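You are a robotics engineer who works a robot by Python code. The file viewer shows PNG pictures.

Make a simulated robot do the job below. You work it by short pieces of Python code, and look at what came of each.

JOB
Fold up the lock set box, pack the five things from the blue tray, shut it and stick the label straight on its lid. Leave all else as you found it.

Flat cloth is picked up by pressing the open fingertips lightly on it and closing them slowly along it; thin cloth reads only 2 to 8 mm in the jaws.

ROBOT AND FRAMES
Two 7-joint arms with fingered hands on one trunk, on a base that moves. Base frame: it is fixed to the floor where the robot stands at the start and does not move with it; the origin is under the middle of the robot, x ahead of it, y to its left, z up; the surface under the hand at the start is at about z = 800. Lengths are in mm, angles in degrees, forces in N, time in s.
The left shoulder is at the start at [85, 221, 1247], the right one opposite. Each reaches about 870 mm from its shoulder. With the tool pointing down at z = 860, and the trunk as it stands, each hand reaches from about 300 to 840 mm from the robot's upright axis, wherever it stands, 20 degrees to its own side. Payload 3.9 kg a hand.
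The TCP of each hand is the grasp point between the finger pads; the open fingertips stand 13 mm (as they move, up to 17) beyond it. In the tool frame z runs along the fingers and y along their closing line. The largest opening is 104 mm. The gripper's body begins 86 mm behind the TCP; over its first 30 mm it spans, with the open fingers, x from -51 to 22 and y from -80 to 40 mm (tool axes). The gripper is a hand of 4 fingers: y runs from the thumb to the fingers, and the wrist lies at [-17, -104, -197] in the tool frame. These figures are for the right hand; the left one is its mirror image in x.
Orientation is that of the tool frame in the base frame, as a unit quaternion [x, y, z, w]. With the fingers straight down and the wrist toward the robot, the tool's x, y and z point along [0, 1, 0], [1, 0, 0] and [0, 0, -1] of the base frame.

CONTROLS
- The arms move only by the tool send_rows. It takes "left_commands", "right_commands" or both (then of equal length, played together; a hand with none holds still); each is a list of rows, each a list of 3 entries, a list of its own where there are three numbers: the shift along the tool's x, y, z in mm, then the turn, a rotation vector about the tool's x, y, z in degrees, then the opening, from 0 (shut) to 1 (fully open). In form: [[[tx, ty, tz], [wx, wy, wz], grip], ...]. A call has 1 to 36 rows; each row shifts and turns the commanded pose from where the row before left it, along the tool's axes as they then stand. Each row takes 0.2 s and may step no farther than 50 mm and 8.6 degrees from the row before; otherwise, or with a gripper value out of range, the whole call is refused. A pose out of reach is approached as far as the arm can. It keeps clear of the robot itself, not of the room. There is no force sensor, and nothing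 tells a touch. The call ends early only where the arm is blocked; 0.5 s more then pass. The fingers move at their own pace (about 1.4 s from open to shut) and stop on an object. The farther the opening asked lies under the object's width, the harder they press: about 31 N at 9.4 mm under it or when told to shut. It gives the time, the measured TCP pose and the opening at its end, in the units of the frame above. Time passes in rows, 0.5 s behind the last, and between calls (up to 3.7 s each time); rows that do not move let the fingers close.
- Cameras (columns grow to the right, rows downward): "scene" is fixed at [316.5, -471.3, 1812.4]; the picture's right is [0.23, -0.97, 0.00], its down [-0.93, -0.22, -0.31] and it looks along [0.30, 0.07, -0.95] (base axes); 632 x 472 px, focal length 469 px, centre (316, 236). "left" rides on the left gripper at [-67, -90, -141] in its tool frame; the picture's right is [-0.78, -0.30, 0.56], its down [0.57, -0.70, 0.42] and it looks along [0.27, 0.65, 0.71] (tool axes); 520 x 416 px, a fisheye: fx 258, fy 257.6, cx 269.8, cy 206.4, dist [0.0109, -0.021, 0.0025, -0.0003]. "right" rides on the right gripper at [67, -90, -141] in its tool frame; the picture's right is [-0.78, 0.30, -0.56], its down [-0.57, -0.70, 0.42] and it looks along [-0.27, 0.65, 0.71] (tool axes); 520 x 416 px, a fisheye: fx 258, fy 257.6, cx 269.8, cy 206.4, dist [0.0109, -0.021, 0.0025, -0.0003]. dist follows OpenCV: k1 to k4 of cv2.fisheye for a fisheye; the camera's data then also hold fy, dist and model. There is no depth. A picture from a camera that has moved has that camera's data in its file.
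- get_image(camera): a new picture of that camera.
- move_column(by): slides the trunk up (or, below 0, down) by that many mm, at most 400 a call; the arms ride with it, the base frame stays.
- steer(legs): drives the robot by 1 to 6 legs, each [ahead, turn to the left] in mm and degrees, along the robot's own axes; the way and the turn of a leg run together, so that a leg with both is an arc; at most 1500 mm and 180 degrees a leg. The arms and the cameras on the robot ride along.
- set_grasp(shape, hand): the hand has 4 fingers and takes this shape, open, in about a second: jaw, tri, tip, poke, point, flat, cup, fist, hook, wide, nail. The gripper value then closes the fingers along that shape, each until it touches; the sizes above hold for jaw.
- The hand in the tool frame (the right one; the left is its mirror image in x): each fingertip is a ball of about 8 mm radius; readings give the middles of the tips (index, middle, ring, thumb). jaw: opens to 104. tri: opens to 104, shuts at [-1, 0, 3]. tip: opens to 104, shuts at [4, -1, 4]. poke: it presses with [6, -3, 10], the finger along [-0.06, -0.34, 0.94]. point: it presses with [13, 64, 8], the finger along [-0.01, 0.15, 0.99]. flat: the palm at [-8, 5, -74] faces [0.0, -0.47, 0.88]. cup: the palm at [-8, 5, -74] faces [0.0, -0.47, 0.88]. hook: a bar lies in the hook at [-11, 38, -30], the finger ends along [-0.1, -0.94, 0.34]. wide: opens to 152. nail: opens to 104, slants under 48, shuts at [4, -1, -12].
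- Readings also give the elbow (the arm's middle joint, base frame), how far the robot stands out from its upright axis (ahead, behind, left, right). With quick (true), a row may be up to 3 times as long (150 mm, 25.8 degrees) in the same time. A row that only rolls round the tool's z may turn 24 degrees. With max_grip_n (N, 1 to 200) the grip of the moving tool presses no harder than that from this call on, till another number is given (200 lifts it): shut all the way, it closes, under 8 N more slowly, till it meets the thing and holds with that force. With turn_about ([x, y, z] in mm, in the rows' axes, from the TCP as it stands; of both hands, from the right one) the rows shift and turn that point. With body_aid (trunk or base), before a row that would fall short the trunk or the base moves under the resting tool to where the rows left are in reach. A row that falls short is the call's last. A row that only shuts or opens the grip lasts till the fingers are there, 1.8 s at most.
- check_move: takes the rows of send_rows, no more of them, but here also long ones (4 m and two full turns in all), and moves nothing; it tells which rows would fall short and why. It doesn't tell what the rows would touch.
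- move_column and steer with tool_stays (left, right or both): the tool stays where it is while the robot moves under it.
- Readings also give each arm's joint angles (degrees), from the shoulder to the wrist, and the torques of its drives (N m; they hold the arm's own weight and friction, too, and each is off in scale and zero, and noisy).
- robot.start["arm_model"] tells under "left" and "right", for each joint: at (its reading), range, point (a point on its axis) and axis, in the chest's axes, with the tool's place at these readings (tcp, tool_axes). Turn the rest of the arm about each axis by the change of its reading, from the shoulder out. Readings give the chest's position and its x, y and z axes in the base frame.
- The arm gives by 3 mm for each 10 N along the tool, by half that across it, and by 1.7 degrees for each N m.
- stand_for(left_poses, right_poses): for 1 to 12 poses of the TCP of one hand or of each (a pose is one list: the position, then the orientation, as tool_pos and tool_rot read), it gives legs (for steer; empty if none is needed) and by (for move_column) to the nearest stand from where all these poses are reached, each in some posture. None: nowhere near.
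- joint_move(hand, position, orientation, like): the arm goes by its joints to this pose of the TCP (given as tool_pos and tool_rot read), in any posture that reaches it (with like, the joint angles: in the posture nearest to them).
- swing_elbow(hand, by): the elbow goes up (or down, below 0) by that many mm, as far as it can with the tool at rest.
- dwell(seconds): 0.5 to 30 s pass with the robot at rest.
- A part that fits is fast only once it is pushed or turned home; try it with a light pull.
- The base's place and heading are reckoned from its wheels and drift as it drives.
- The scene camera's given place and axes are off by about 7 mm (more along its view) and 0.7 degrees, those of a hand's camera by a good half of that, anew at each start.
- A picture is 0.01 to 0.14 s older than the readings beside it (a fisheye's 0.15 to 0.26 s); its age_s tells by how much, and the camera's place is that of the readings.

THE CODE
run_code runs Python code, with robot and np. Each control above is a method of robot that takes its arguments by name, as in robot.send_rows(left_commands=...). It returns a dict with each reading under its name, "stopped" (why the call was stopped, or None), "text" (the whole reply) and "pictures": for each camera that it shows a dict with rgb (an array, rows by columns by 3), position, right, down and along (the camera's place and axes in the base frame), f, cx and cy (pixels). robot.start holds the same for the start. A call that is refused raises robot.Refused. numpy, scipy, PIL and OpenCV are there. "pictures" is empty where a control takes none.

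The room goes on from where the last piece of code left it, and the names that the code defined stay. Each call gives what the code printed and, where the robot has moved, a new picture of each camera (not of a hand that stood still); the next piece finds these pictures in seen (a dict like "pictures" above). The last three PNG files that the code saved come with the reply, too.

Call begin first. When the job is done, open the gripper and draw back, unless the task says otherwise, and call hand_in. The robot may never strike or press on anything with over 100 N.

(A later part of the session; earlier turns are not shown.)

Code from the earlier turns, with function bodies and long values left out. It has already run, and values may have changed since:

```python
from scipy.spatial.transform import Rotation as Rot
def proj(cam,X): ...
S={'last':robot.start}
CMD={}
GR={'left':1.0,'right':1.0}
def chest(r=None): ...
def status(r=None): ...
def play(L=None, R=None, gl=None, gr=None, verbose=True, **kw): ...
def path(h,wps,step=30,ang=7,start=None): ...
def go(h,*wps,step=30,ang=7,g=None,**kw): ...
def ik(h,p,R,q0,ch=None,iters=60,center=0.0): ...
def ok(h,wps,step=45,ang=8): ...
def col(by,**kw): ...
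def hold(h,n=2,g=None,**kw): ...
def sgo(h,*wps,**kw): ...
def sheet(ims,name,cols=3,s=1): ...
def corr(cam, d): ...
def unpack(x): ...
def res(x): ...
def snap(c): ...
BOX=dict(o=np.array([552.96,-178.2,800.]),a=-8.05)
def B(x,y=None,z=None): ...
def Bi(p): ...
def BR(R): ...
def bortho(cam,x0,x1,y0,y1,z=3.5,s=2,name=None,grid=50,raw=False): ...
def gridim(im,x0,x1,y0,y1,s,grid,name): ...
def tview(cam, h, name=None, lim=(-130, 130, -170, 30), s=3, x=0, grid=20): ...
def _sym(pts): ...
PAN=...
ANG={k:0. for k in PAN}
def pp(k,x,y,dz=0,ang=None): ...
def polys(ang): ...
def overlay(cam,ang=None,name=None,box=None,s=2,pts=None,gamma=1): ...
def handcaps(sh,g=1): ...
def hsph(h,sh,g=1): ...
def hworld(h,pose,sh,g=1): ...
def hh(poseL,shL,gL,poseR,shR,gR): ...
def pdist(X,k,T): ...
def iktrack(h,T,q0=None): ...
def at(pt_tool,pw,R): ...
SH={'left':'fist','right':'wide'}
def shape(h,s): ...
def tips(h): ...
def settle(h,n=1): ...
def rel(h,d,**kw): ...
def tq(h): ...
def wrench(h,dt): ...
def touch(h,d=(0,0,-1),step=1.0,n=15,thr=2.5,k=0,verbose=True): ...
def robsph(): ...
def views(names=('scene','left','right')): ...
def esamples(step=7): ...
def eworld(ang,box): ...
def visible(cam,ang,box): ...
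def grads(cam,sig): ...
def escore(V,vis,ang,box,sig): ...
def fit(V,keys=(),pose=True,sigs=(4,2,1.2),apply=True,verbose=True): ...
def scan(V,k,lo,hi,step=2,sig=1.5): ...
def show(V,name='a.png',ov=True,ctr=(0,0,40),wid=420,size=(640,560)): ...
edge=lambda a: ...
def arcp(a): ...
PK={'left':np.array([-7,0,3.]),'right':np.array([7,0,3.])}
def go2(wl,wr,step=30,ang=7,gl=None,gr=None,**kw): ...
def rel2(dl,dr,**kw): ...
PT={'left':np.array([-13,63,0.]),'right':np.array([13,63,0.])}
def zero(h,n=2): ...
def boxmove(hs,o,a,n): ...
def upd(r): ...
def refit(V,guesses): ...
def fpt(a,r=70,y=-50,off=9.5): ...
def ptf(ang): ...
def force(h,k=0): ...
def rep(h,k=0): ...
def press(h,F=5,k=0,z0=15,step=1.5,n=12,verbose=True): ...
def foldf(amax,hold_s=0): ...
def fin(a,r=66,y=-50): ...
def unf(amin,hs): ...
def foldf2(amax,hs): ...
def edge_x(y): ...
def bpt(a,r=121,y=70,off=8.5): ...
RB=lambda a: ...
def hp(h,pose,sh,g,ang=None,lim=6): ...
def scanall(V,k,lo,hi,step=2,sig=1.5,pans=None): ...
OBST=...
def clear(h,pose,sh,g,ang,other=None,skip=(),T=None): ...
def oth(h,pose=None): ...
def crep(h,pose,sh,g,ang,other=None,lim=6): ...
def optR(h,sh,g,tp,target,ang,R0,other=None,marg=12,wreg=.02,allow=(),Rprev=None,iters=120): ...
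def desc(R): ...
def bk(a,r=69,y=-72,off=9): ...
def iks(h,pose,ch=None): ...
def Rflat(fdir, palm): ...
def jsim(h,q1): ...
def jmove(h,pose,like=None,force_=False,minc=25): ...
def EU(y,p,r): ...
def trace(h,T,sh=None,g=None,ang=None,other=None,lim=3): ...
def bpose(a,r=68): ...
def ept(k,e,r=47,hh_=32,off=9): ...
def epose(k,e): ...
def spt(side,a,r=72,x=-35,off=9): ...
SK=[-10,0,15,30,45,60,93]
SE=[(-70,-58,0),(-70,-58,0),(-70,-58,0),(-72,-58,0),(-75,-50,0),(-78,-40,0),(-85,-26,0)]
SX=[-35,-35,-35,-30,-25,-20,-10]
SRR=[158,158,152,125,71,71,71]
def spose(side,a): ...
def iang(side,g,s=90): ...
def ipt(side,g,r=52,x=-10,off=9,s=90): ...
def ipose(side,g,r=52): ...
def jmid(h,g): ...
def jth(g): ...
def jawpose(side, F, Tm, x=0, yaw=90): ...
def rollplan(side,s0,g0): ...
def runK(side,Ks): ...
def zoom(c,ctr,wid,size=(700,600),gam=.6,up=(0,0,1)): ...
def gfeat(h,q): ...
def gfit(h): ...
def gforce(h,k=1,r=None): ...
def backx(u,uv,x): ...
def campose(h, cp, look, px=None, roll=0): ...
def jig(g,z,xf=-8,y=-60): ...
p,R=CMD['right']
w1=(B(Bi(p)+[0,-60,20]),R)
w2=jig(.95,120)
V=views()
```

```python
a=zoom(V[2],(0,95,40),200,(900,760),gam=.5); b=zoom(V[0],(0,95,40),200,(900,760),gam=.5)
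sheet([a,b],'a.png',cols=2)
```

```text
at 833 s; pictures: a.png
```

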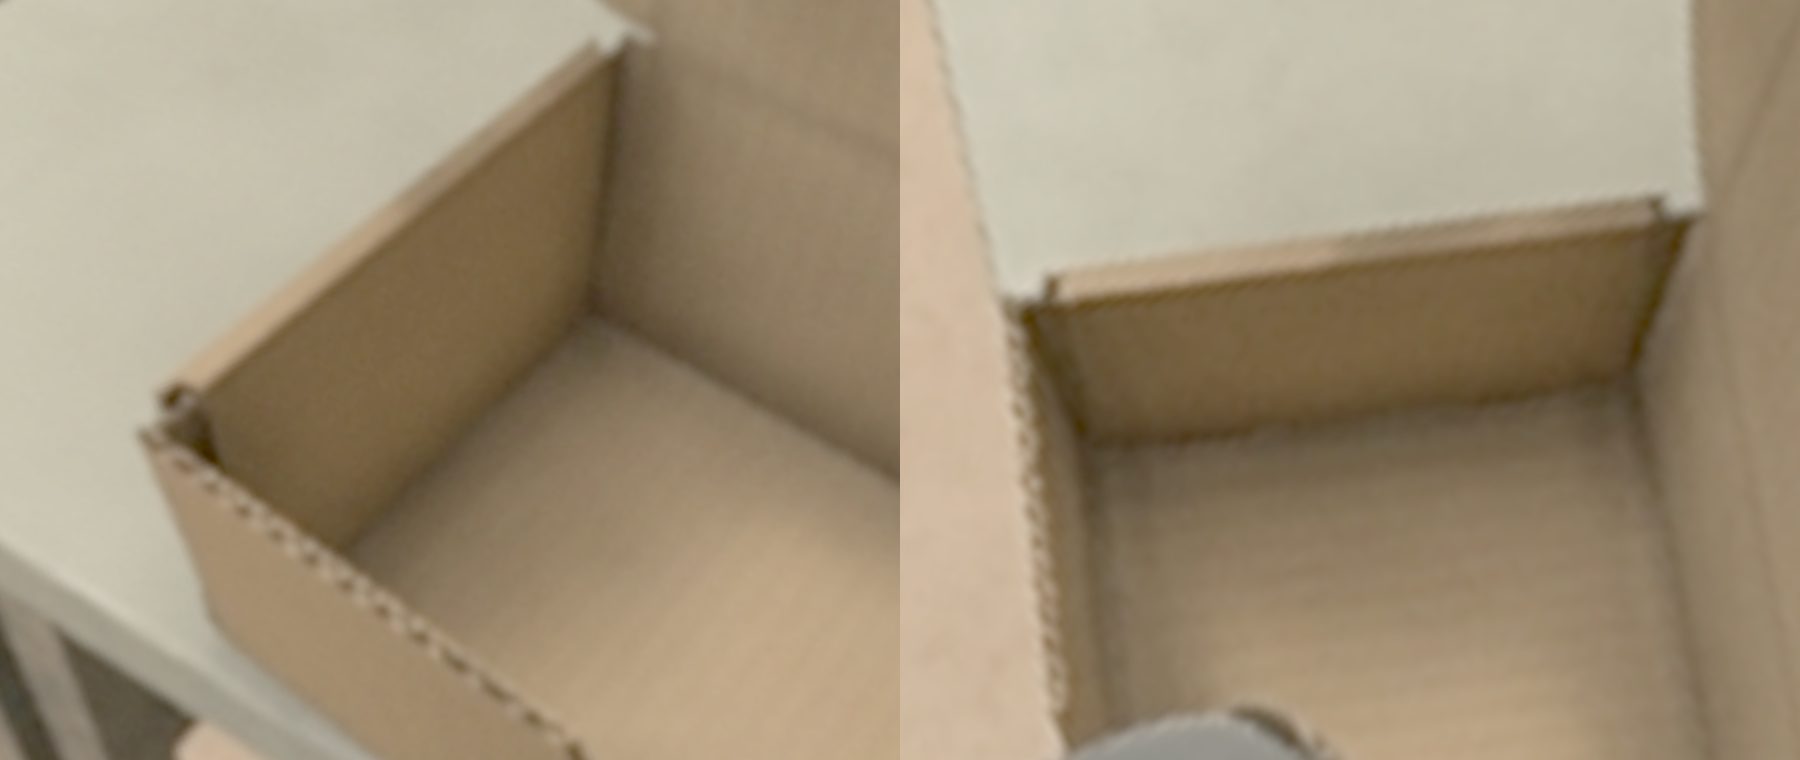

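```python
from PIL import Image, ImageDraw
def drawpts(im,u,pts,colr,r=2):
    I=Image.fromarray(im);d=ImageDraw.Draw(I)
    for p in pts:
        q=np.array(proj(u,B(p))).ravel();d.ellipse([q[0]-r,q[1]-r,q[0]+r,q[1]+r],fill=colr)
    return np.array(I)
def innerpts(ang,side='l'):
    sy=1 if side=='l' else -1
    P=[pp('i'+side,x,sy*(199.5+80),-1.5,ang) for x in np.linspace(-62,62,14)]
    for x in(-62,62): P+=[pp('i'+side,x,sy*(199.5+r),-1.5,ang) for r in np.linspace(0,80,9)]
    return P
ims=[]
for c in (V[2],V[0]):
    im=zoom(c,(0,95,40),200,(900,760),gam=.5);u=S['z']
    im=drawpts(im,u,innerpts(dict(ANG,pl=50,il=100)),(255,0,0))
    im=drawpts(im,u,innerpts(dict(ANG,pl=75,il=105)),(0,255,0))
    ims.append(im)
sheet(ims,'a.png',cols=2)
```

```text
at 833 s; pictures: a.png
```

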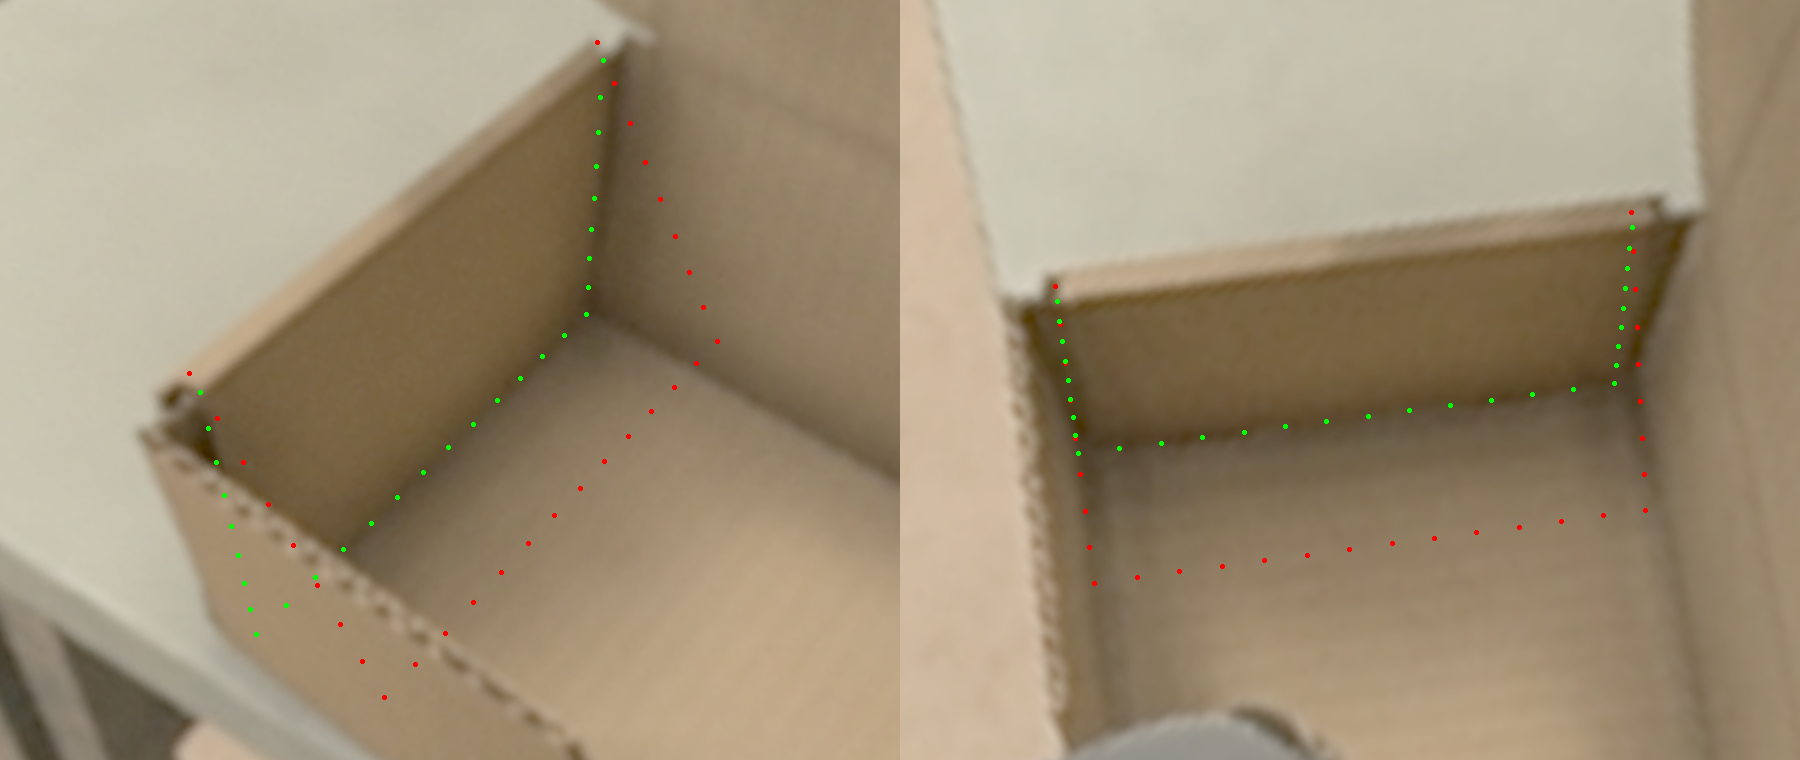

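```python
print(PAN.keys() if hasattr(PAN,'keys') else PAN)
for k in ('efl','sl','pl','il','f','lid','tuck','wl'): print(k,PAN[k])
ANG.update(pl=70,il=110)
a=zoom(V[2],(-62,103,84),50,(640,600),gam=.6); b=zoom(V[2],(62,103,84),50,(640,600),gam=.6); c=zoom(V[1],(-62,103,84),70,(640,600),gam=.6)
sheet([a,b,c],'a.png',cols=3)
```

```text
dict_keys(['base', 'f', 'b', 'lid', 'tuck', 'efl', 'ebl', 'wl', 'sl', 'pl', 'il', 'efr', 'ebr', 'wr', 'sr', 'pr', 'ir'])
efl ('f', (0, 104.5), (1, 0), [(-70, 104.5), (-70, 167), (-132, 167), (-145, 143), (-147, 104.5)])
sl ('base', (0, 108.3), (1, 0), [(-68, 108.3), (-68, 191.5), (68, 191.5), (68, 108.3)])
pl ('sl', (0, 191.5), (1, 0), [(-64, 191.5), (-64, 199.5), (64, 199.5), (64, 191.5)])
il ('pl', (0, 199.5), (1, 0), [(-64, 199.5), (-61, 279.5), (61, 279.5), (64, 199.5)])
f ('base', (-66.7, 0), (0, 1), [(-66.7, 104.5), (-148.5, 104.5), (-148.5, 10), (-139, 0), (-148.5, -10), (-148.5, -104.5), (-66.7, -104.5)])
lid ('b', (149, 0), (0, -1), [(149, 96.5), (278, 96.5), (278, -96.5), (149, -96.5)])
tuck ('lid', (278, 0), (0, -1), [(278, 92), (340, 91), (352, 87), (356, 78), (356, -78), (352, -87), (340, -91), (278, -92)])
wl ('lid', (0, 96.5), (1, 0), [(151, 96.5), (156, 117), (170, 141), (187, 157), (206, 171), (246, 171), (271, 96.5)])
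at 833 s; pictures: a.png
```

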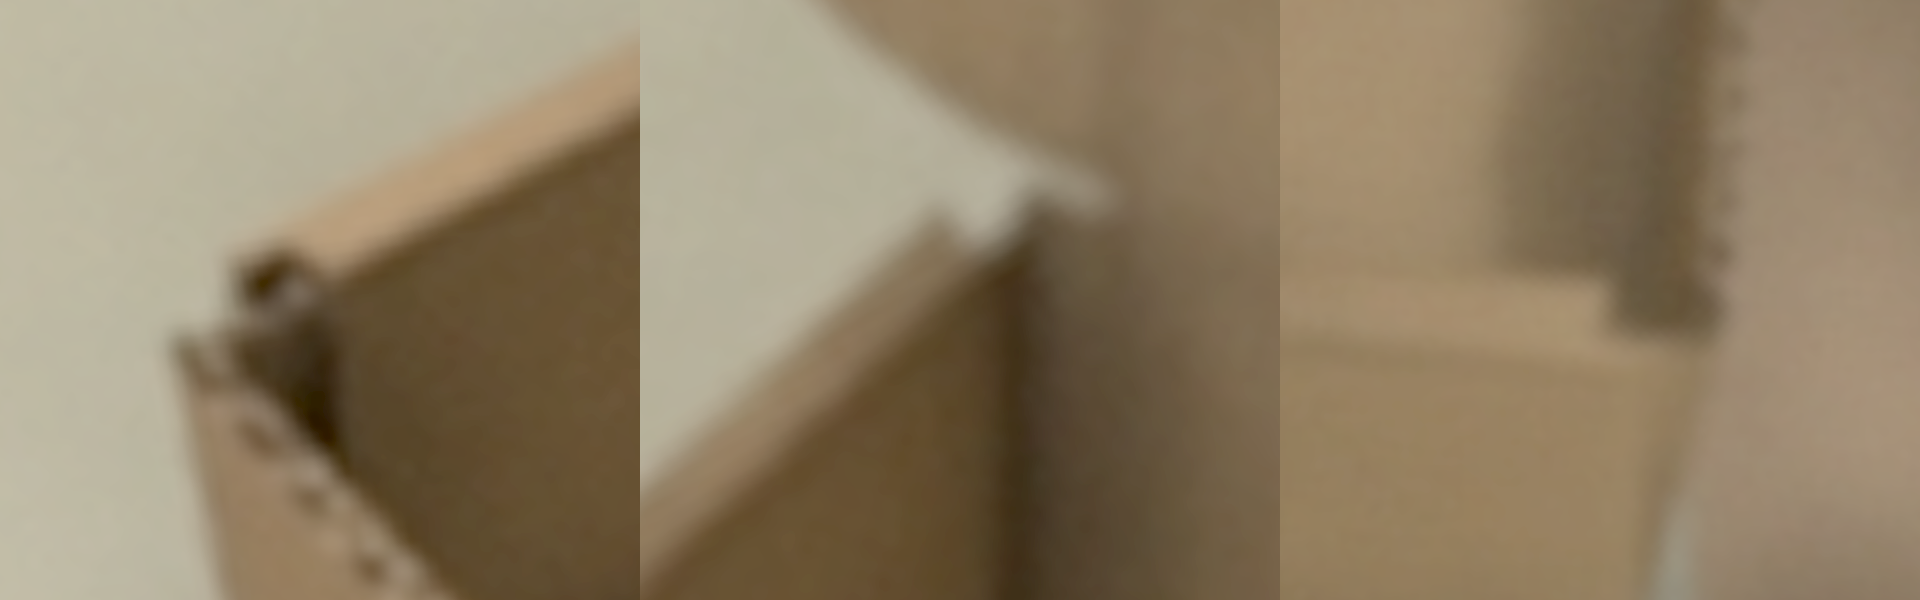

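```python
def camcands(h,cps,look,pxs=None,rolls=(-40,-20,0,20,40)):
    out=[]
    pxs=pxs or ([(170,200),(130,280),(200,110),(110,160)] if h=='right' else [(360,200),(400,280),(330,110),(420,160)])
    for cp in cps:
        for px in pxs:
            for ro in rolls:
                P_=campose(h,cp,look,px,ro)
                c=crep(h,P_,SH[h],GR[h],ANG,oth(h),lim=15)
                if c: continue
                try:
                    q,e=ik(h,*P_,S['last'][h+'_joint angles'])[:2]
                except Exception as ex: continue
                out.append((cp,px,ro,np.round(desc(P_[1])),np.round(q),e,P_))
    return out
C=camcands('right',[(-150,95,115),(-140,80,130)],(-62,103,80))
for c in C: print(c[:-1])
```

```text
((-150, 95, 115), (130, 280), -20, array([ 28., -55., -23.]), array([ 16.,  10., -91.,  62., -81., -84., 115.]), np.float64(1.0451114072780646e-05))
at 833 s; pictures: none, as the robot has not moved
```

```python
P_=C[0][-1]
w1=(P_[0]+[0,-40,60],P_[1])
T=path('right',[w1,P_]);print(trace('right',T),ok('right',[w1,P_]))
print(Bi(P_[0]))
```

```text
{} every row is in reach
right fingertips at the last pose, as now bent (base frame): [[479.0, -87.0, 972.0], [481.0, -109.0, 978.0], [479.0, -133.0, 983.0], [414.0, -124.0, 879.0]]
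[ 25.46  56.35 128.73]
at 833 s; pictures: scene
```

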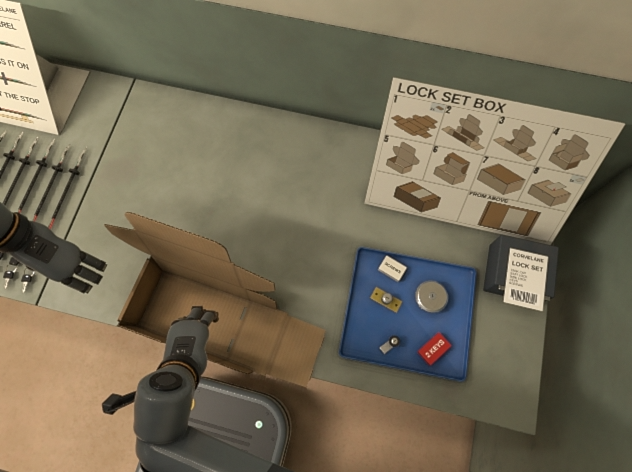

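```python
go('right',w1,P_,g=.7)
upd(robot.dwell(seconds=.6))
c=snap('right')
a=zoom(c,(-62,103,84),50,(800,700),gam=.6);u=S['z']
def prof(ang,x=-64,side='l'):
    sy=1 if side=='l' else -1
    return [pp('s'+side,x,sy*y,0,ang) for y in np.linspace(175,191.5,5)]+[pp('p'+side,x,sy*y,0,ang) for y in (195.5,199.5)]+[pp('i'+side,x,sy*y,0,ang) for y in np.linspace(203,220,5)]
a2=drawpts(a,u,prof(dict(ANG,pl=90,il=90)),(0,255,0));a2=drawpts(a2,u,prof(dict(ANG,pl=60,il=120)),(255,0,0))
sheet([a,a2],'a.png',cols=2)
```

```text
left p [421.2  33.  961.4] err [ 0.43  0.07 -0.99] aerr [-0.04 -0.42  0.22] gap 56.7 q [60, 80, -100, 124, 90, -33, -54]
right p [ 444.  -113.1  928.8] err [ 0.06 -1.97  0.07] aerr [ 0.37 -0.18  0.01] gap 73.7 q [15, 10, -91, 62, -81, -84, 116]
t 836.4 stopped None
at 837 s; pictures: scene, right, a.png
```

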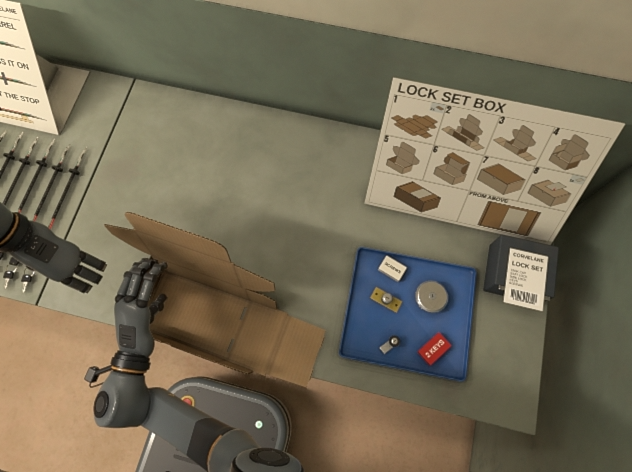

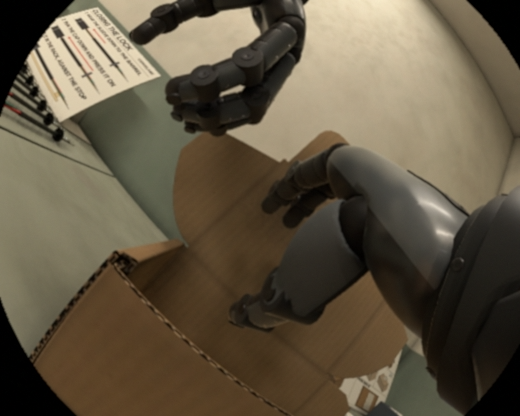

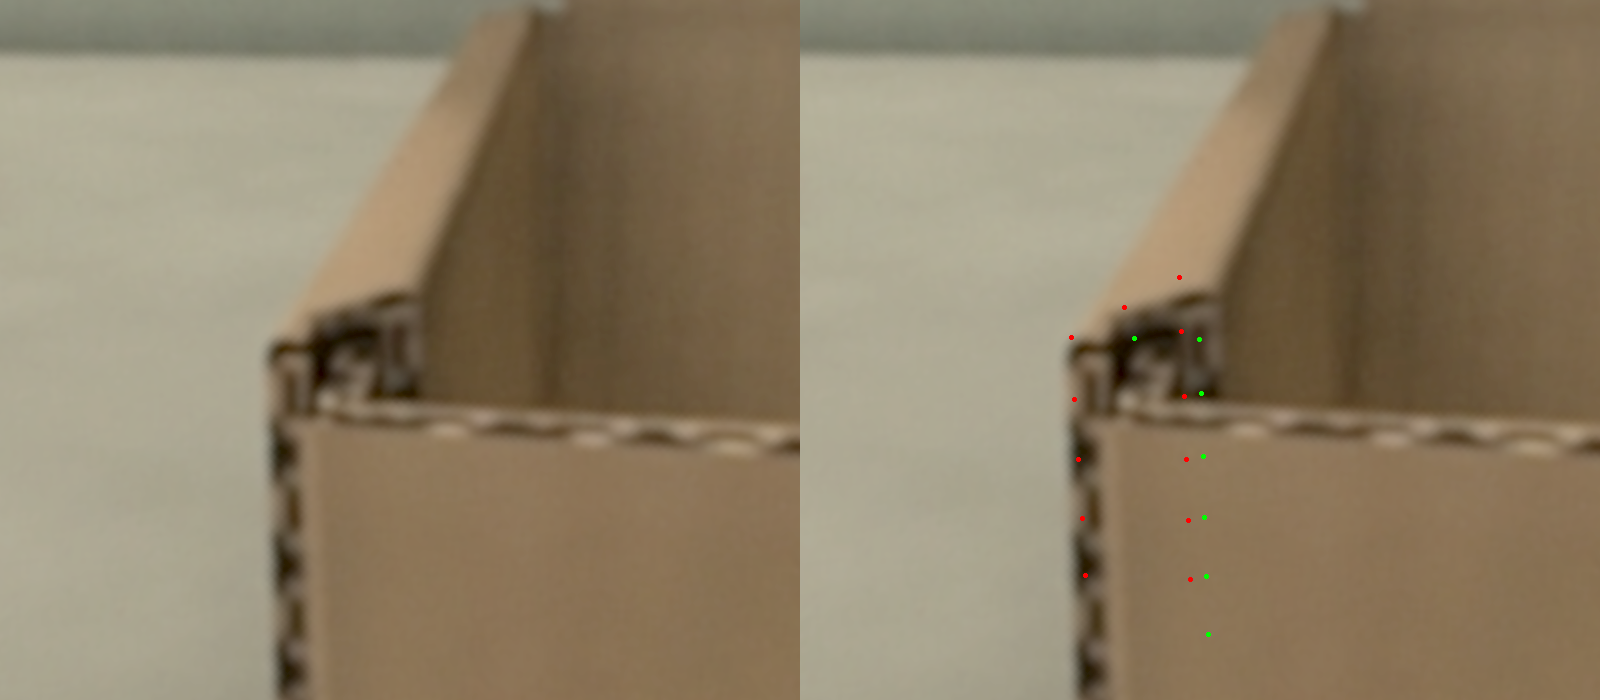

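```python
ANG.update(pl=71,il=109)
C=camcands('right',[(-40,0,130),(-60,10,120),(-50,-20,130),(-90,10,140),(-30,20,150)],(10,100,5))
for c in C: print(c[:-1], Bi(c[-1][0]).round())
```

```text
at 837 s; pictures: none, as the robot has not moved
```

```python
def camsearch(h,cps,look,sh=None,g=None,rolls=range(-90,91,15),lim=14,pxs=None):
    out=[];sh=sh or SH[h];g=GR[h] if g is None else g
    pxs=pxs or ([(170,200),(130,280),(200,110),(110,160),(270,80),(200,370)] if h=='right' else [(360,200),(400,280),(330,110),(420,160),(270,80),(340,370)])
    for cp in cps:
        for px in pxs:
            for ro in rolls:
                P_=campose(h,cp,look,px,ro)
                if crep(h,P_,sh,g,ANG,oth(h),lim=lim): continue
                q,e=ik(h,*P_,S['last'][h+'_joint angles'])[:2]
                if e<1: out.append((cp,px,ro,np.round(desc(P_[1])),np.round(q),Bi(P_[0]).round(),P_))
    return out
C=camsearch('right',[(-40,0,130),(-60,10,130),(-30,-30,140),(-20,20,160)],(10,100,5),g=.3)
for c in C: print(c[:-1])
```

```text
at 837 s; pictures: none, as the robot has not moved
```

```python
print(OBST)
P_=CMD['right']
go('right',(P_[0]+[-30,-40,60],P_[1]),jig(.95,140))
HL=at(PK['left'],B(0,-10,10),EU(-90,0,0))
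print(crep('left',HL,'poke',0,ANG,None,lim=12))
for k in('ebr','efr'):
    for e in(-15,0,30,60,90,120):
        P_=epose(k,e);q,err=ik('right',*P_,[30,55,-80,100,0,-40,30],center=.2)[:2]
        print(k,e,q.round(),round(err,1),crep('right',P_,'point',1,dict(ANG,**{k:max(e,0)}),None,lim=8),hh(HL,'poke',0,P_,'point',1))
```

```text
{'tray': ([395, -745, 780], [655, -468, 842]), 'card': ([745, -900, 780], [960, -465, 1060]), 'holder': ([590, -860, 780], [720, -735, 890]), 'wall': ([965, -2000, 0], [1200, 2000, 2000]), 'forks': ([400, 190, 780], [950, 900, 840])}
left p [421.1  33.1 961.5] err [ 0.33  0.17 -0.89] aerr [-0.04 -0.42  0.22] gap 56.7 q [60, 80, -100, 124, 90, -33, -54]
right p [ 340.1 -227.9  948.4] err [ 0.17 -0.79 -0.63] aerr [ 0.14  0.08 -0.1 ] gap 73.8 q [11, 47, -82, 128, -14, -72, 76]
t 839.9 stopped None
['index-base:-0', 'index-table:3']
ebr -15 [  53.   23. -146.   28.   58.   84.   20.] 143.5 [] (107.8, 'ring', 'index')
ebr 0 [  52.   24. -146.   28.   55.   83.   20.] 122.5 ['index-ebr:-0'] (106.7, 'ring', 'index')
ebr 30 [ 35.  35. -96.  32.  -7.  69.  33.] 0.0 ['index-ebr:-0'] (98.7, 'ring', 'index')
ebr 60 [ 29.  46. -90.  55.  -7.  53.  33.] 0.0 ['index-ebr:-1'] (83.5, 'ring', 'index')
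ebr 90 [ 26.  48. -87.  64.  -5.  45.  32.] 0.0 ['index-ebr:-0'] (61.0, 'middle', 'index')
ebr 120 [ 23.  48. -85.  68.  -3.  38.  32.] 0.0 ['index-ebr:-0', 'palm-wr:5'] (36.8, 'middle', 'index')
efr -15 [-27.  44. -42.  85. -25.  30.  28.] 0.0 [] (132.3, 'palm', 'index')
efr 0 [-25.  44. -42.  84. -24.  30.  29.] 0.0 ['index-efr:-0'] (128.2, 'palm', 'index')
efr 30 [-12.  52. -55.  82. -16.  32.  28.] 0.0 ['index-efr:-0'] (114.5, 'palm', 'index')
efr 60 [ -0.  54. -65.  80. -11.  33.  29.] 0.0 ['index-efr:-0'] (95.1, 'palm', 'index')
efr 90 [  4.  52. -69.  79. -10.  31.  29.] 0.0 ['index-efr:-1'] (71.1, 'middle', 'index')
efr 120 [  6.  50. -71.  80. -10.  29.  30.] 0.0 ['index-efr:-0'] (51.6, 'middle', 'index')
at 840 s; pictures: scene, right
```

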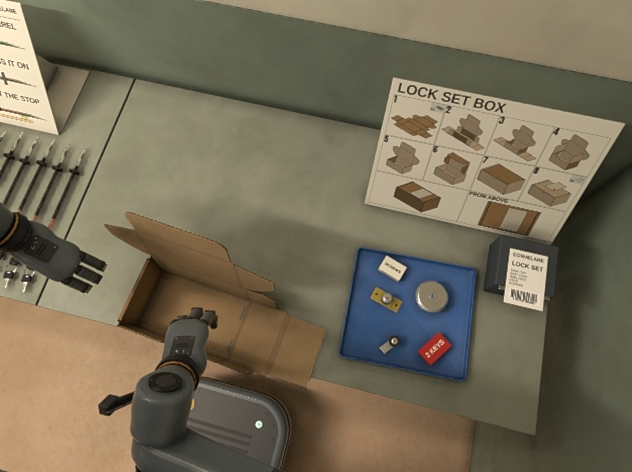

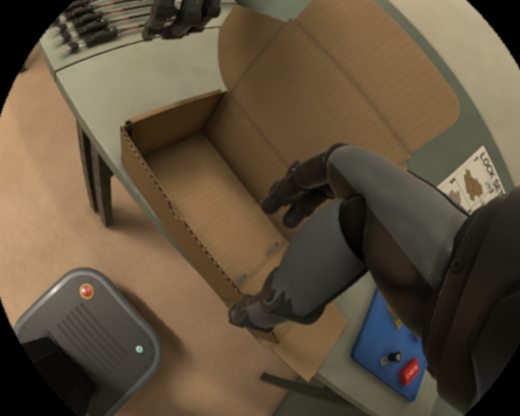

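```python
c0,A=chest()
for dz in(-80,-120,-170):
    ch=(c0+[0,0,dz],A);print('dz',dz)
    print(' L',iks('left',HL,ch)[:1], iks('left',(HL[0]+[0,0,110],HL[1]),ch)[:1])
    for k,e in(('ebr',-18),('ebr',60),('ebr',120),('efr',-15),('efr',120)):
        q,err=ik('right',*epose(k,e),[30,55,-80,100,0,-40,30],ch=ch,center=.2)[:2];print('  ',k,e,q.round(),round(err,1))
    for a in (-8,0,30,60,90,110):
        q,err=ik('right',*spose('r',a),[30,55,-80,100,0,-40,30],ch=ch,center=.2)[:2];print('   s',a,q.round(),round(err,1))
print(SK,SE,SX,SRR)
for a in (-8,0,10,30,60,90,110): print(a,crep('right',spose('r',a),'point',1,dict(ANG,sr=max(a,0),efr=95,ebr=95),None,lim=8))
```

```text
dz -80
 L [(55, [48, 45, -92, 86, -74, 27, 111], [337.0, 192.0, 1196.0])] [(41, [58, 56, -90, 103, -79, 32, 127], [349.0, 222.0, 1264.0])]
   ebr -18 [ 45.  36. -98.  32. -12.  78.  38.] 0.0
   ebr 60 [ 34.  61. -92.  78.  -6.  46.  37.] 0.0
   ebr 120 [ 29.  62. -88.  90.  -0.  30.  34.] 0.0
   efr -15 [-34.  56. -39. 105. -24.  22.  32.] 0.0
   efr 120 [  8.  64. -72. 100.  -8.  21.  33.] 0.0
   s -8 [  20.   29. -146.   26.   83.  109.    5.] 32.2
   s 0 [  21.   31. -144.   28.   78.  108.    5.] 9.9
   s 30 [ -5.  45. -53.  56.  -4.  82.  22.] 0.0
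   s 60 [ -1.  60. -60.  84.  -6.  50.  28.] 0.0
   s 90 [ 18.  70. -79.  99.  -4.  33.  33.] 0.0
   s 110 [ 22.  69. -83. 100.  -3.  28.  33.] 0.0
dz -120
 L [(51, [52, 49, -92, 93, -77, 28, 118], [344.0, 204.0, 1182.0])] [(36, [61, 59, -88, 108, -79, 35, 131], [348.0, 230.0, 1246.0])]
   ebr -18 [ 48.  46. -96.  48. -15.  73.  43.] 0.0
   ebr 60 [ 38.  68. -93.  87.  -6.  43.  40.] 0.0
   ebr 120 [ 32.  68. -89.  99.   1.  27.  36.] 0.0
   efr -15 [-38.  60. -35. 113. -25.  20.  36.] 0.0
   efr 120 [  8.  70. -71. 109.  -7.  18.  35.] 0.0
   s -8 [  9.  36. -86.  26.  25.  99.  14.] 0.0
   s 0 [ -0.  41. -58.  39.   1.  93.  20.] 0.0
   s 30 [-10.  52. -49.  70.  -4.  76.  24.] 0.0
   s 60 [ -3.  66. -59.  94.  -5.  47.  29.] 0.0
   s 90 [ 20.  77. -79. 107.  -3.  31.  34.] 0.0
   s 110 [ 25.  75. -83. 108.  -2.  26.  35.] 0.0
dz -170
 L [(43, [56, 54, -91, 101, -79, 31, 125], [348.0, 217.0, 1162.0])] [(31, [66, 63, -86, 113, -76, 39, 134], [347.0, 238.0, 1223.0])]
   ebr -18 [ 52.  55. -97.  61. -15.  70.  47.] 0.0
   ebr 60 [ 42.  75. -94.  96.  -7.  42.  44.] 0.0
   ebr 120 [ 37.  75. -91. 108.   1.  25.  39.] 0.0
   efr -15 [-45.  65. -28. 122. -31.  19.  44.] 0.0
   efr 120 [  8.  78. -69. 118.  -9.  16.  40.] 0.0
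   s -8 [ -6.  47. -51.  53.  -3.  87.  22.] 0.0
   s 0 [-10.  51. -48.  61.  -3.  84.  24.] 0.0
   s 30 [-15.  60. -44.  84.  -2.  71.  26.] 0.0
   s 60 [ -6.  74. -55. 105.  -3.  44.  30.] 0.0
   s 90 [ 22.  84. -79. 116.  -2.  29.  38.] 0.0
   s 110 [ 28.  82. -83. 117.  -3.  25.  40.] 0.0
[-10, 0, 15, 30, 45, 60, 93] [(-70, -58, 0), (-70, -58, 0), (-70, -58, 0), (-72, -58, 0), (-75, -50, 0), (-78, -40, 0), (-85, -26, 0)] [-35, -35, -35, -30, -25, -20, -10] [158, 158, 152, 125, 71, 71, 71]
-8 ['palm-table:-41', 'index-table:-37', 'middle-table:-59', 'ring-table:-74']
0 ['index-ir:-8', 'palm-table:-19', 'index-table:-15', 'middle-table:-37', 'ring-table:-52']
10 ['index-ir:-6', 'palm-table:0', 'middle-table:-10', 'ring-table:-25']
30 ['index-ir:-1']
60 ['index-sr:-0', 'index-pr:3', 'index-ir:4']
90 ['index-sr:-0', 'index-pr:5']
110 ['index-efr:-4', 'index-sr:-1', 'index-pr:6']
at 840 s; pictures: none, as the robot has not moved
```

```python
# right hand to the right of the box, above the flap
R1=EU(40,-15,0)
w=[at(PT['right'],B(-40,-190,150),R1), at(PT['right'],B(0,-220,130),EU(85,-24,0))]
print(trace('right',path('right',w)),iktrack('right',path('right',w)))
sgo('right',*w)
col(-150,tool_stays='both')
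status()
```

```text
{} (np.float64(113.0), 1, [75, 54, -146, 79, -124, -62, 171], array([ 350., -582., 1392.]))
left p [420.8  33.1 961.5] err [ 0.03  0.17 -0.89] aerr [-0.04 -0.42  0.22] gap 56.7 q [60, 80, -100, 124, 90, -33, -54]
right p [ 392.3 -442.3  901.5] err [ 1.89 -0.2  -2.88] aerr [ 0.12 -0.1   0.02] gap 73.8 q [-9, 54, -30, 76, -51, 61, 57]
t 843.7 stopped None
left p [421.1  33.2 961.8] err [ 0.33  0.27 -0.59] aerr [-0.04 -0.42  0.22] gap 56.7 q [73, 97, -91, 139, 107, -48, -55]
right p [ 392.2 -442.2  901.4] err [ 1.79 -0.1  -2.98] aerr [ 0.11 -0.19 -0.11] gap 73.8 q [-21, 70, -15, 102, -46, 59, 72]
t 846.5 stopped None
left p [421.1  33.2 961.8] err [ 0.33  0.27 -0.59] aerr [-0.04 -0.42  0.22] gap 56.7 q [73, 97, -91, 139, 107, -48, -55]
right p [ 392.2 -442.2  901.4] err [ 1.79 -0.1  -2.98] aerr [ 0.11 -0.19 -0.11] gap 73.8 q [-21, 70, -15, 102, -46, 59, 72]
t 846.5 stopped None
at 846 s; pictures: scene, right
```

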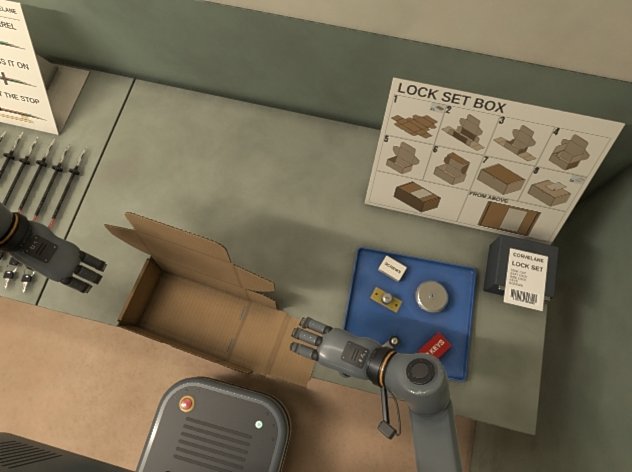

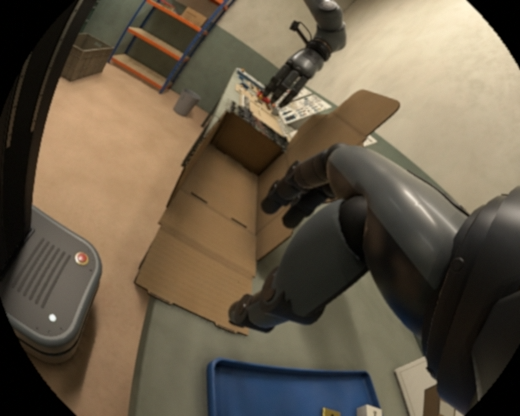

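```python
shape('right','jaw');shape('right','point')
shape('left','jaw');shape('left','poke');hold('left',1,g=0,verbose=False)
HL=at(PK['left'],B(0,-10,10),EU(-90,0,0))
w=[(HL[0]+[0,0,125],HL[1]),(HL[0]+[0,0,12],HL[1])]
T=path('left',w);print(trace('left',T),iktrack('left',T))
sgo('left',*w)
print(tips('left')[0],tips('right')[0])
V=views();fit(V,keys=('f','b'));show(V,'a.png',ctr=(0,-80,40))
```

```text
{} (np.float64(0.0), 4, [53, 55, -90, 121, 67, -32, -19], array([ 339.,  225., 1176.]))
left p [ 418.1 -173.5  823.6] err [-0.33  1.6  -1.4 ] aerr [ 0.11 -0.12 -0.12] gap 0.0 q [60, 55, -98, 121, 66, -27, -15]
right p [ 391.5 -441.9  901.4] err [ 1.09  0.2  -2.98] aerr [ 0.11 -0.19 -0.11] gap 0.0 q [-21, 71, -15, 102, -46, 59, 72]
t 854.9 stopped None
[-0.29 -7.53 20.39] [   1.89 -222.28  122.63]
fit [ 414.55 -164.5   800.  ] -6.27 {'f': 83.1, 'b': 82.9} score 0.59
at 855 s; pictures: scene, right, left, a.png
```

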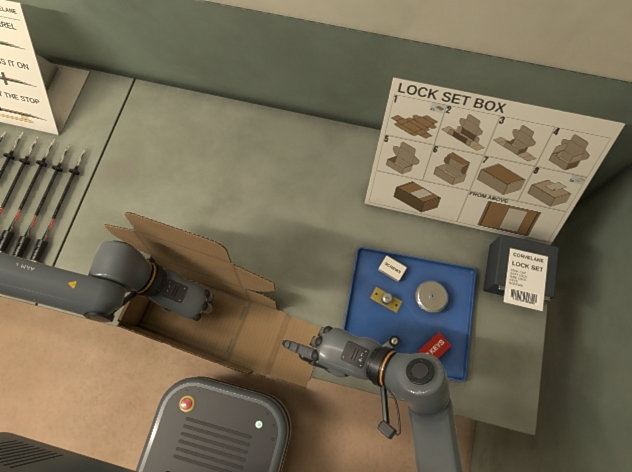

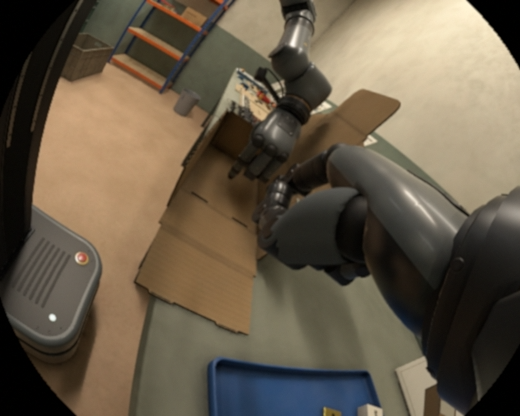

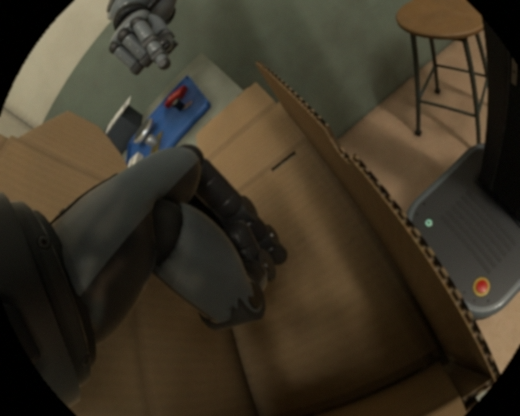

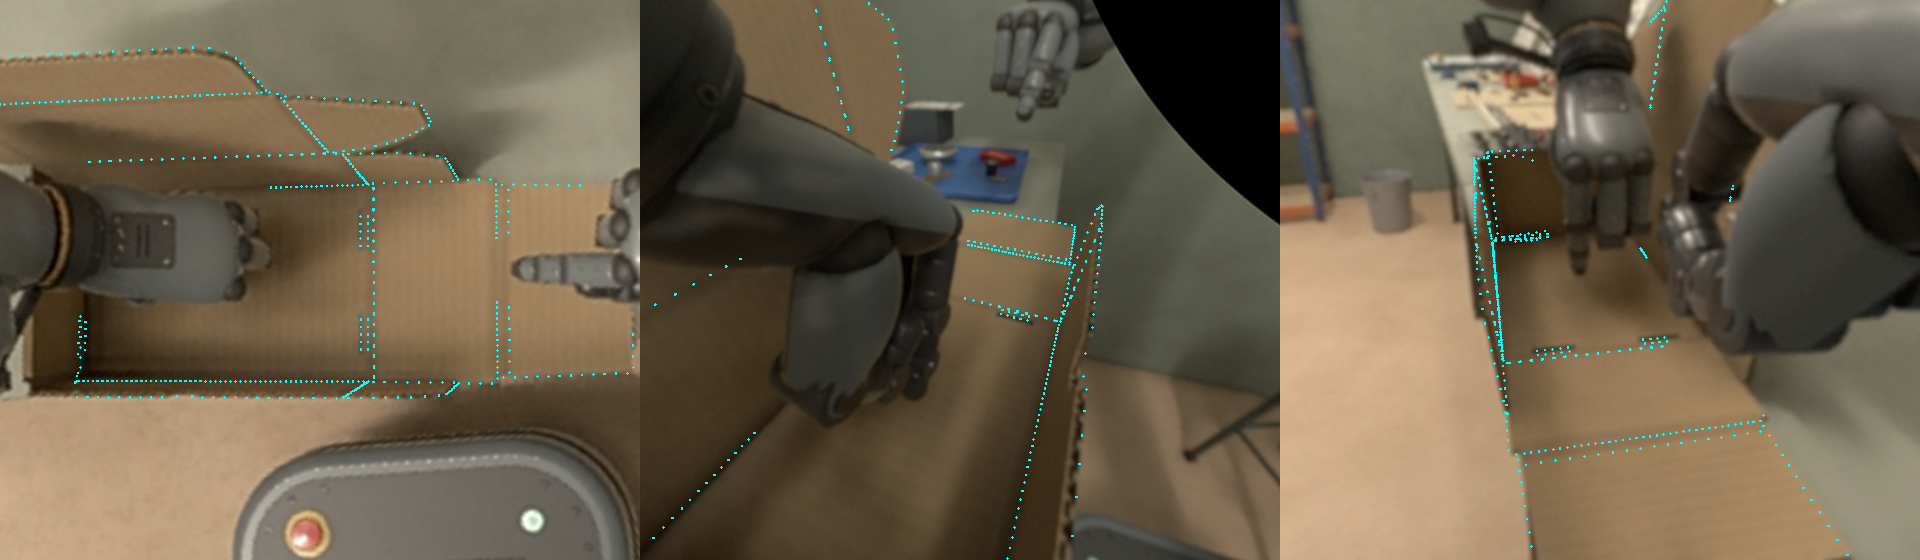

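```python
a=zoom(V[1],(-35,100,5),110,(800,600),gam=.45)
b=zoom(V[2],(-35,100,15),110,(800,600),gam=.45)
sheet([a,b],'b.png',cols=2)
press('left',F=12)
P0=epose('ebr',-18)
w=[(P0[0]+BR(Rot.identity()).apply([0,-60,90]),P0[1]),(P0[0]+BR(Rot.identity()).apply([0,-35,10]),P0[1]),P0]
T=path('right',w);print(trace('right',T),iktrack('right',T),ok('right',w))
```

```text
l [  5.01 -10.11   9.2 ] e [1.12 0.52 4.2 ] tip [-0.95 -7.39 11.35] [-7.1, -2.2, 2.0] F [-0.73  1.89 12.66]
{'thumb-tray': (8, 7)} (np.float64(0.0), 26, [33, 44, -56, 50, -50, 82, 57], array([ 276., -574., 1091.])) every row is in reach
right fingertips at the last pose, as now bent (base frame): [[494.0, -323.0, 824.0], [539.0, -398.0, 851.0], [559.0, -397.0, 855.0], [498.0, -363.0, 839.0]]
at 859 s; pictures: scene, left, b.png
```

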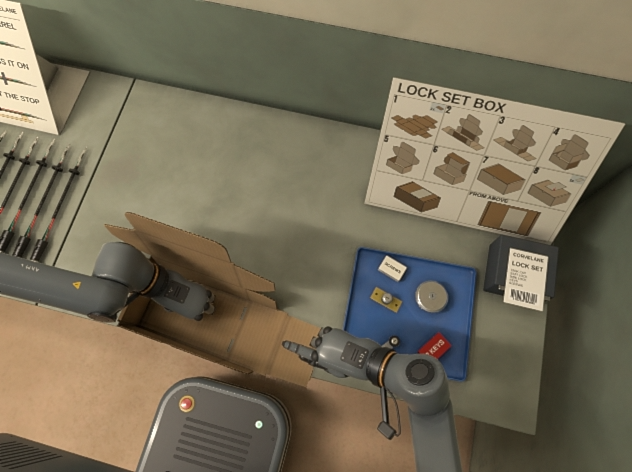

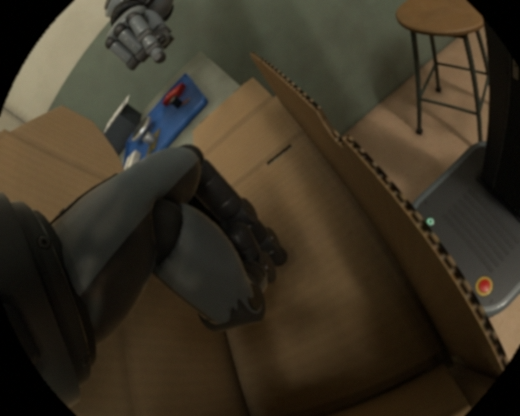

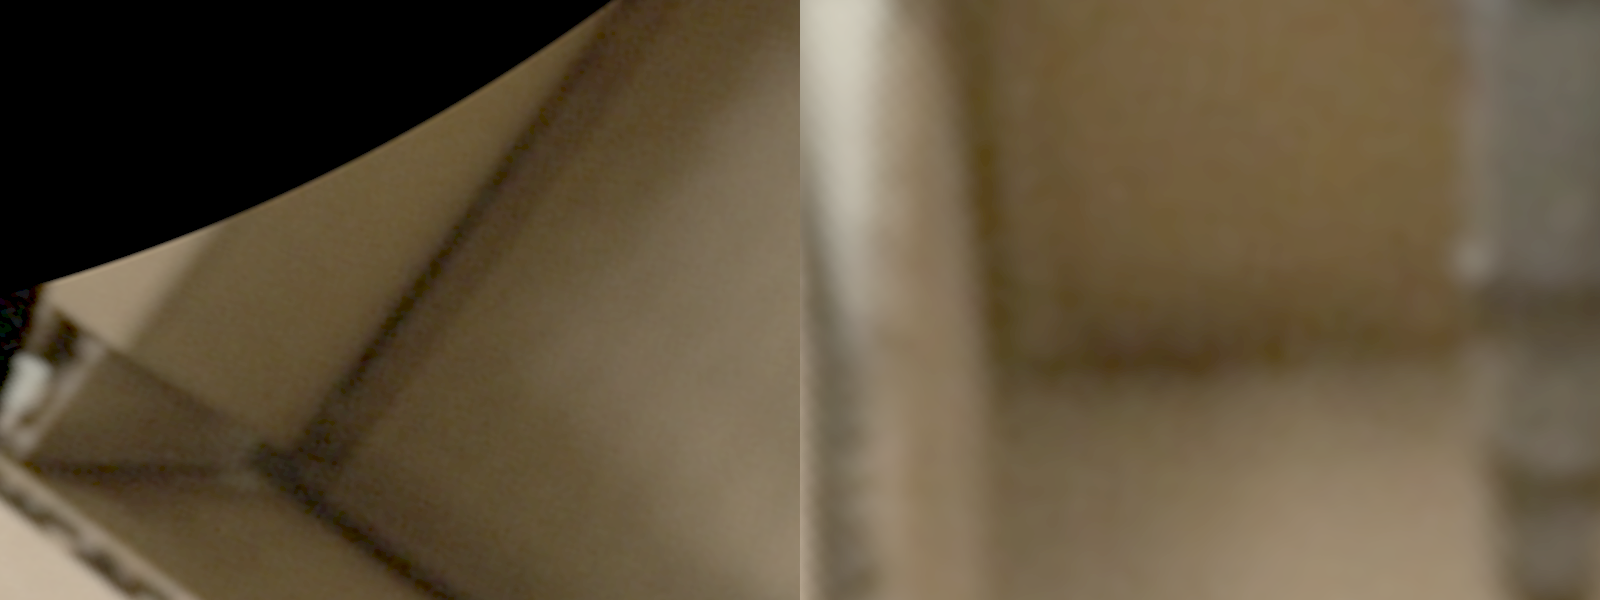

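```python
w=[(P0[0]+BR(Rot.identity()).apply([0,-45,90]),P0[1]),(P0[0]+BR(Rot.identity()).apply([0,-22,15]),P0[1]),P0]
print(trace('right',path('right',w)))
go('right',*w)
print(tips('right')[0],ept('ebr',-18))
es=list(range(-12,61,6));T=[epose('ebr',e) for e in es]
print(trace('right',T,ang=[dict(ANG,ebr=max(e,0)) for e in es]))
play(R=T)
print(tips('right')[0],ept('ebr',60),gforce('right',0).round(1))
V=views();ANG['ebr']=58;fit(V,keys=('f','b','ebr'));show(V,'a.png',ctr=(0,-80,40))
```

```text
{}
left p [ 419.3 -173.6  815.4] err [0.87 1.5  6.2 ] aerr [-0.13 -0.22 -0.23] gap 0.0 q [60, 54, -98, 119, 67, -26, -16]
right p [ 520.8 -375.6  801.4] err [ 1.13 -3.47 -3.88] aerr [ 0.01 -0.05  0.01] gap 0.0 q [31, 40, -48, 47, -58, 85, 57]
t 862.5 stopped None
[  96.89 -151.68   22.51] [  93.56 -146.42   30.91]
{'index-ebr': (-1, 6)}
left p [ 420.4 -175.2  815.4] err [ 1.97 -0.1   6.2 ] aerr [-0.13 -0.22 -0.23] gap 0.0 q [60, 54, -98, 119, 67, -26, -16]
right p [ 445.5 -361.9  809.5] err [ 0.99 -0.52 -3.1 ] aerr [ 0.12 -0.22 -0.16] gap 0.0 q [5, 53, -36, 83, -57, 61, 71]
t 865.6 stopped None
[  35.99 -137.27   34.63] [  34.72 -135.79   38.22] [ 1.7 -1.8  1. ]
fit [ 415.55 -163.75  800.  ] -6.09 {'f': 82.4, 'b': 86.9, 'ebr': 58.1} score 0.62
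at 866 s; pictures: scene, right, a.png
```

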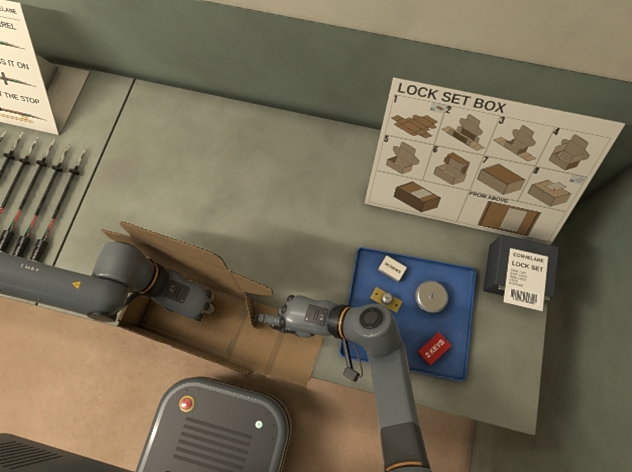

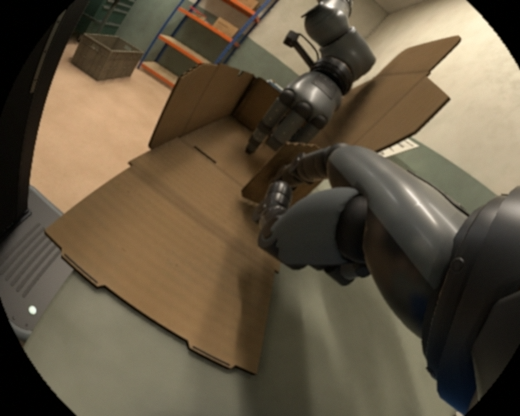

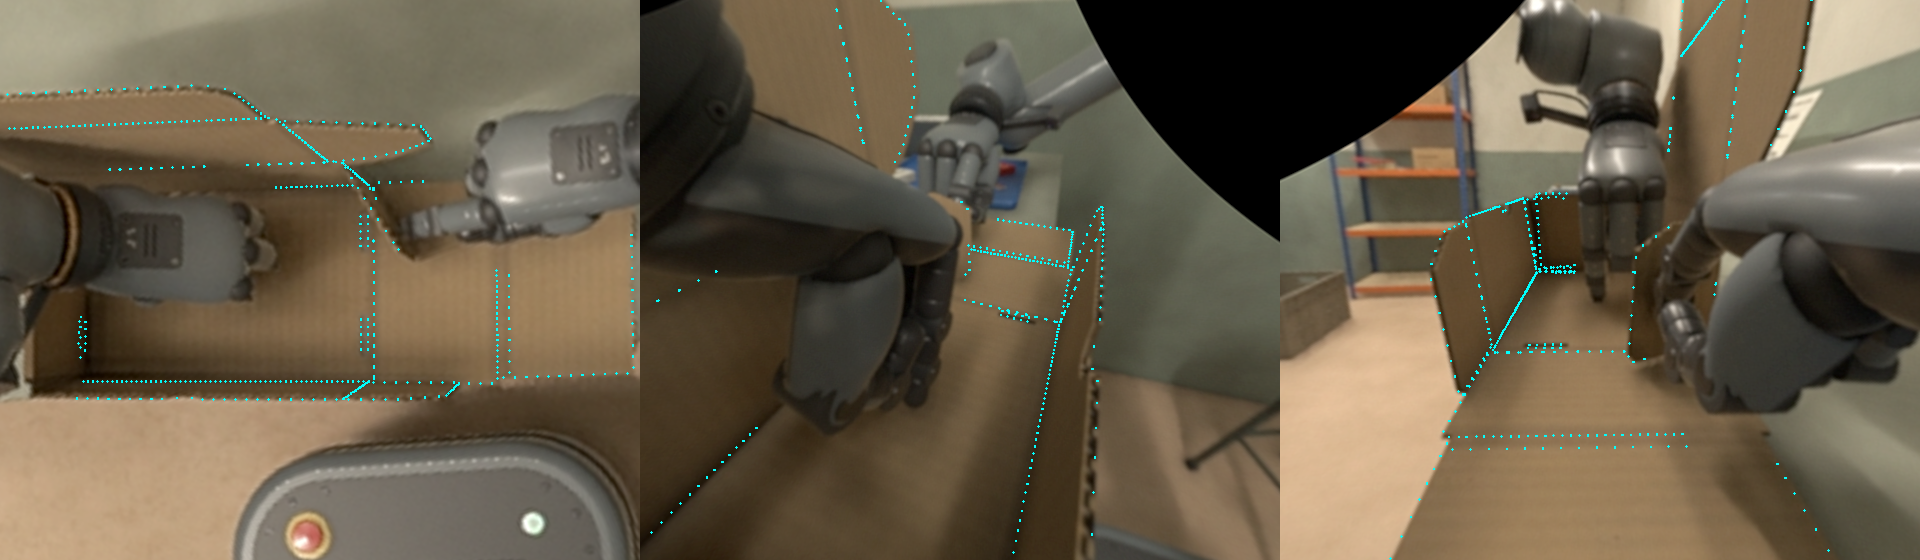

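```python
es=list(range(66,117,5));T=[epose('ebr',e) for e in es]
print(trace('right',T,ang=[dict(ANG,ebr=e) for e in es]))
play(R=T)
print(tips('right')[0],ept('ebr',116),gforce('right',0).round(1))
V=views();ANG['ebr']=113;fit(V,keys=('f','b','ebr'));show(V,'a.png',ctr=(0,-80,40))
```

```text
{'index-ebr': (-1, 1)}
left p [ 420.5 -175.1  815.1] err [ 2.07 -0.    5.9 ] aerr [-0.13 -0.34 -0.23] gap 0.0 q [60, 54, -98, 119, 67, -26, -16]
right p [ 429.9 -318.3  808.7] err [-0.34 -1.76 -2.12] aerr [-0.    0.01 -0.04] gap 0.0 q [-1, 52, -37, 92, -60, 48, 77]
t 868.4 stopped None
[ 22.05 -94.35  34.93] [ 22.3  -91.99  36.44] [-0.4 -2.3  0.9]
fit [ 415.35 -163.55  800.  ] -6.17 {'f': 82.5, 'b': 86.8, 'ebr': 113.2} score 0.62
at 868 s; pictures: scene, right, a.png
```

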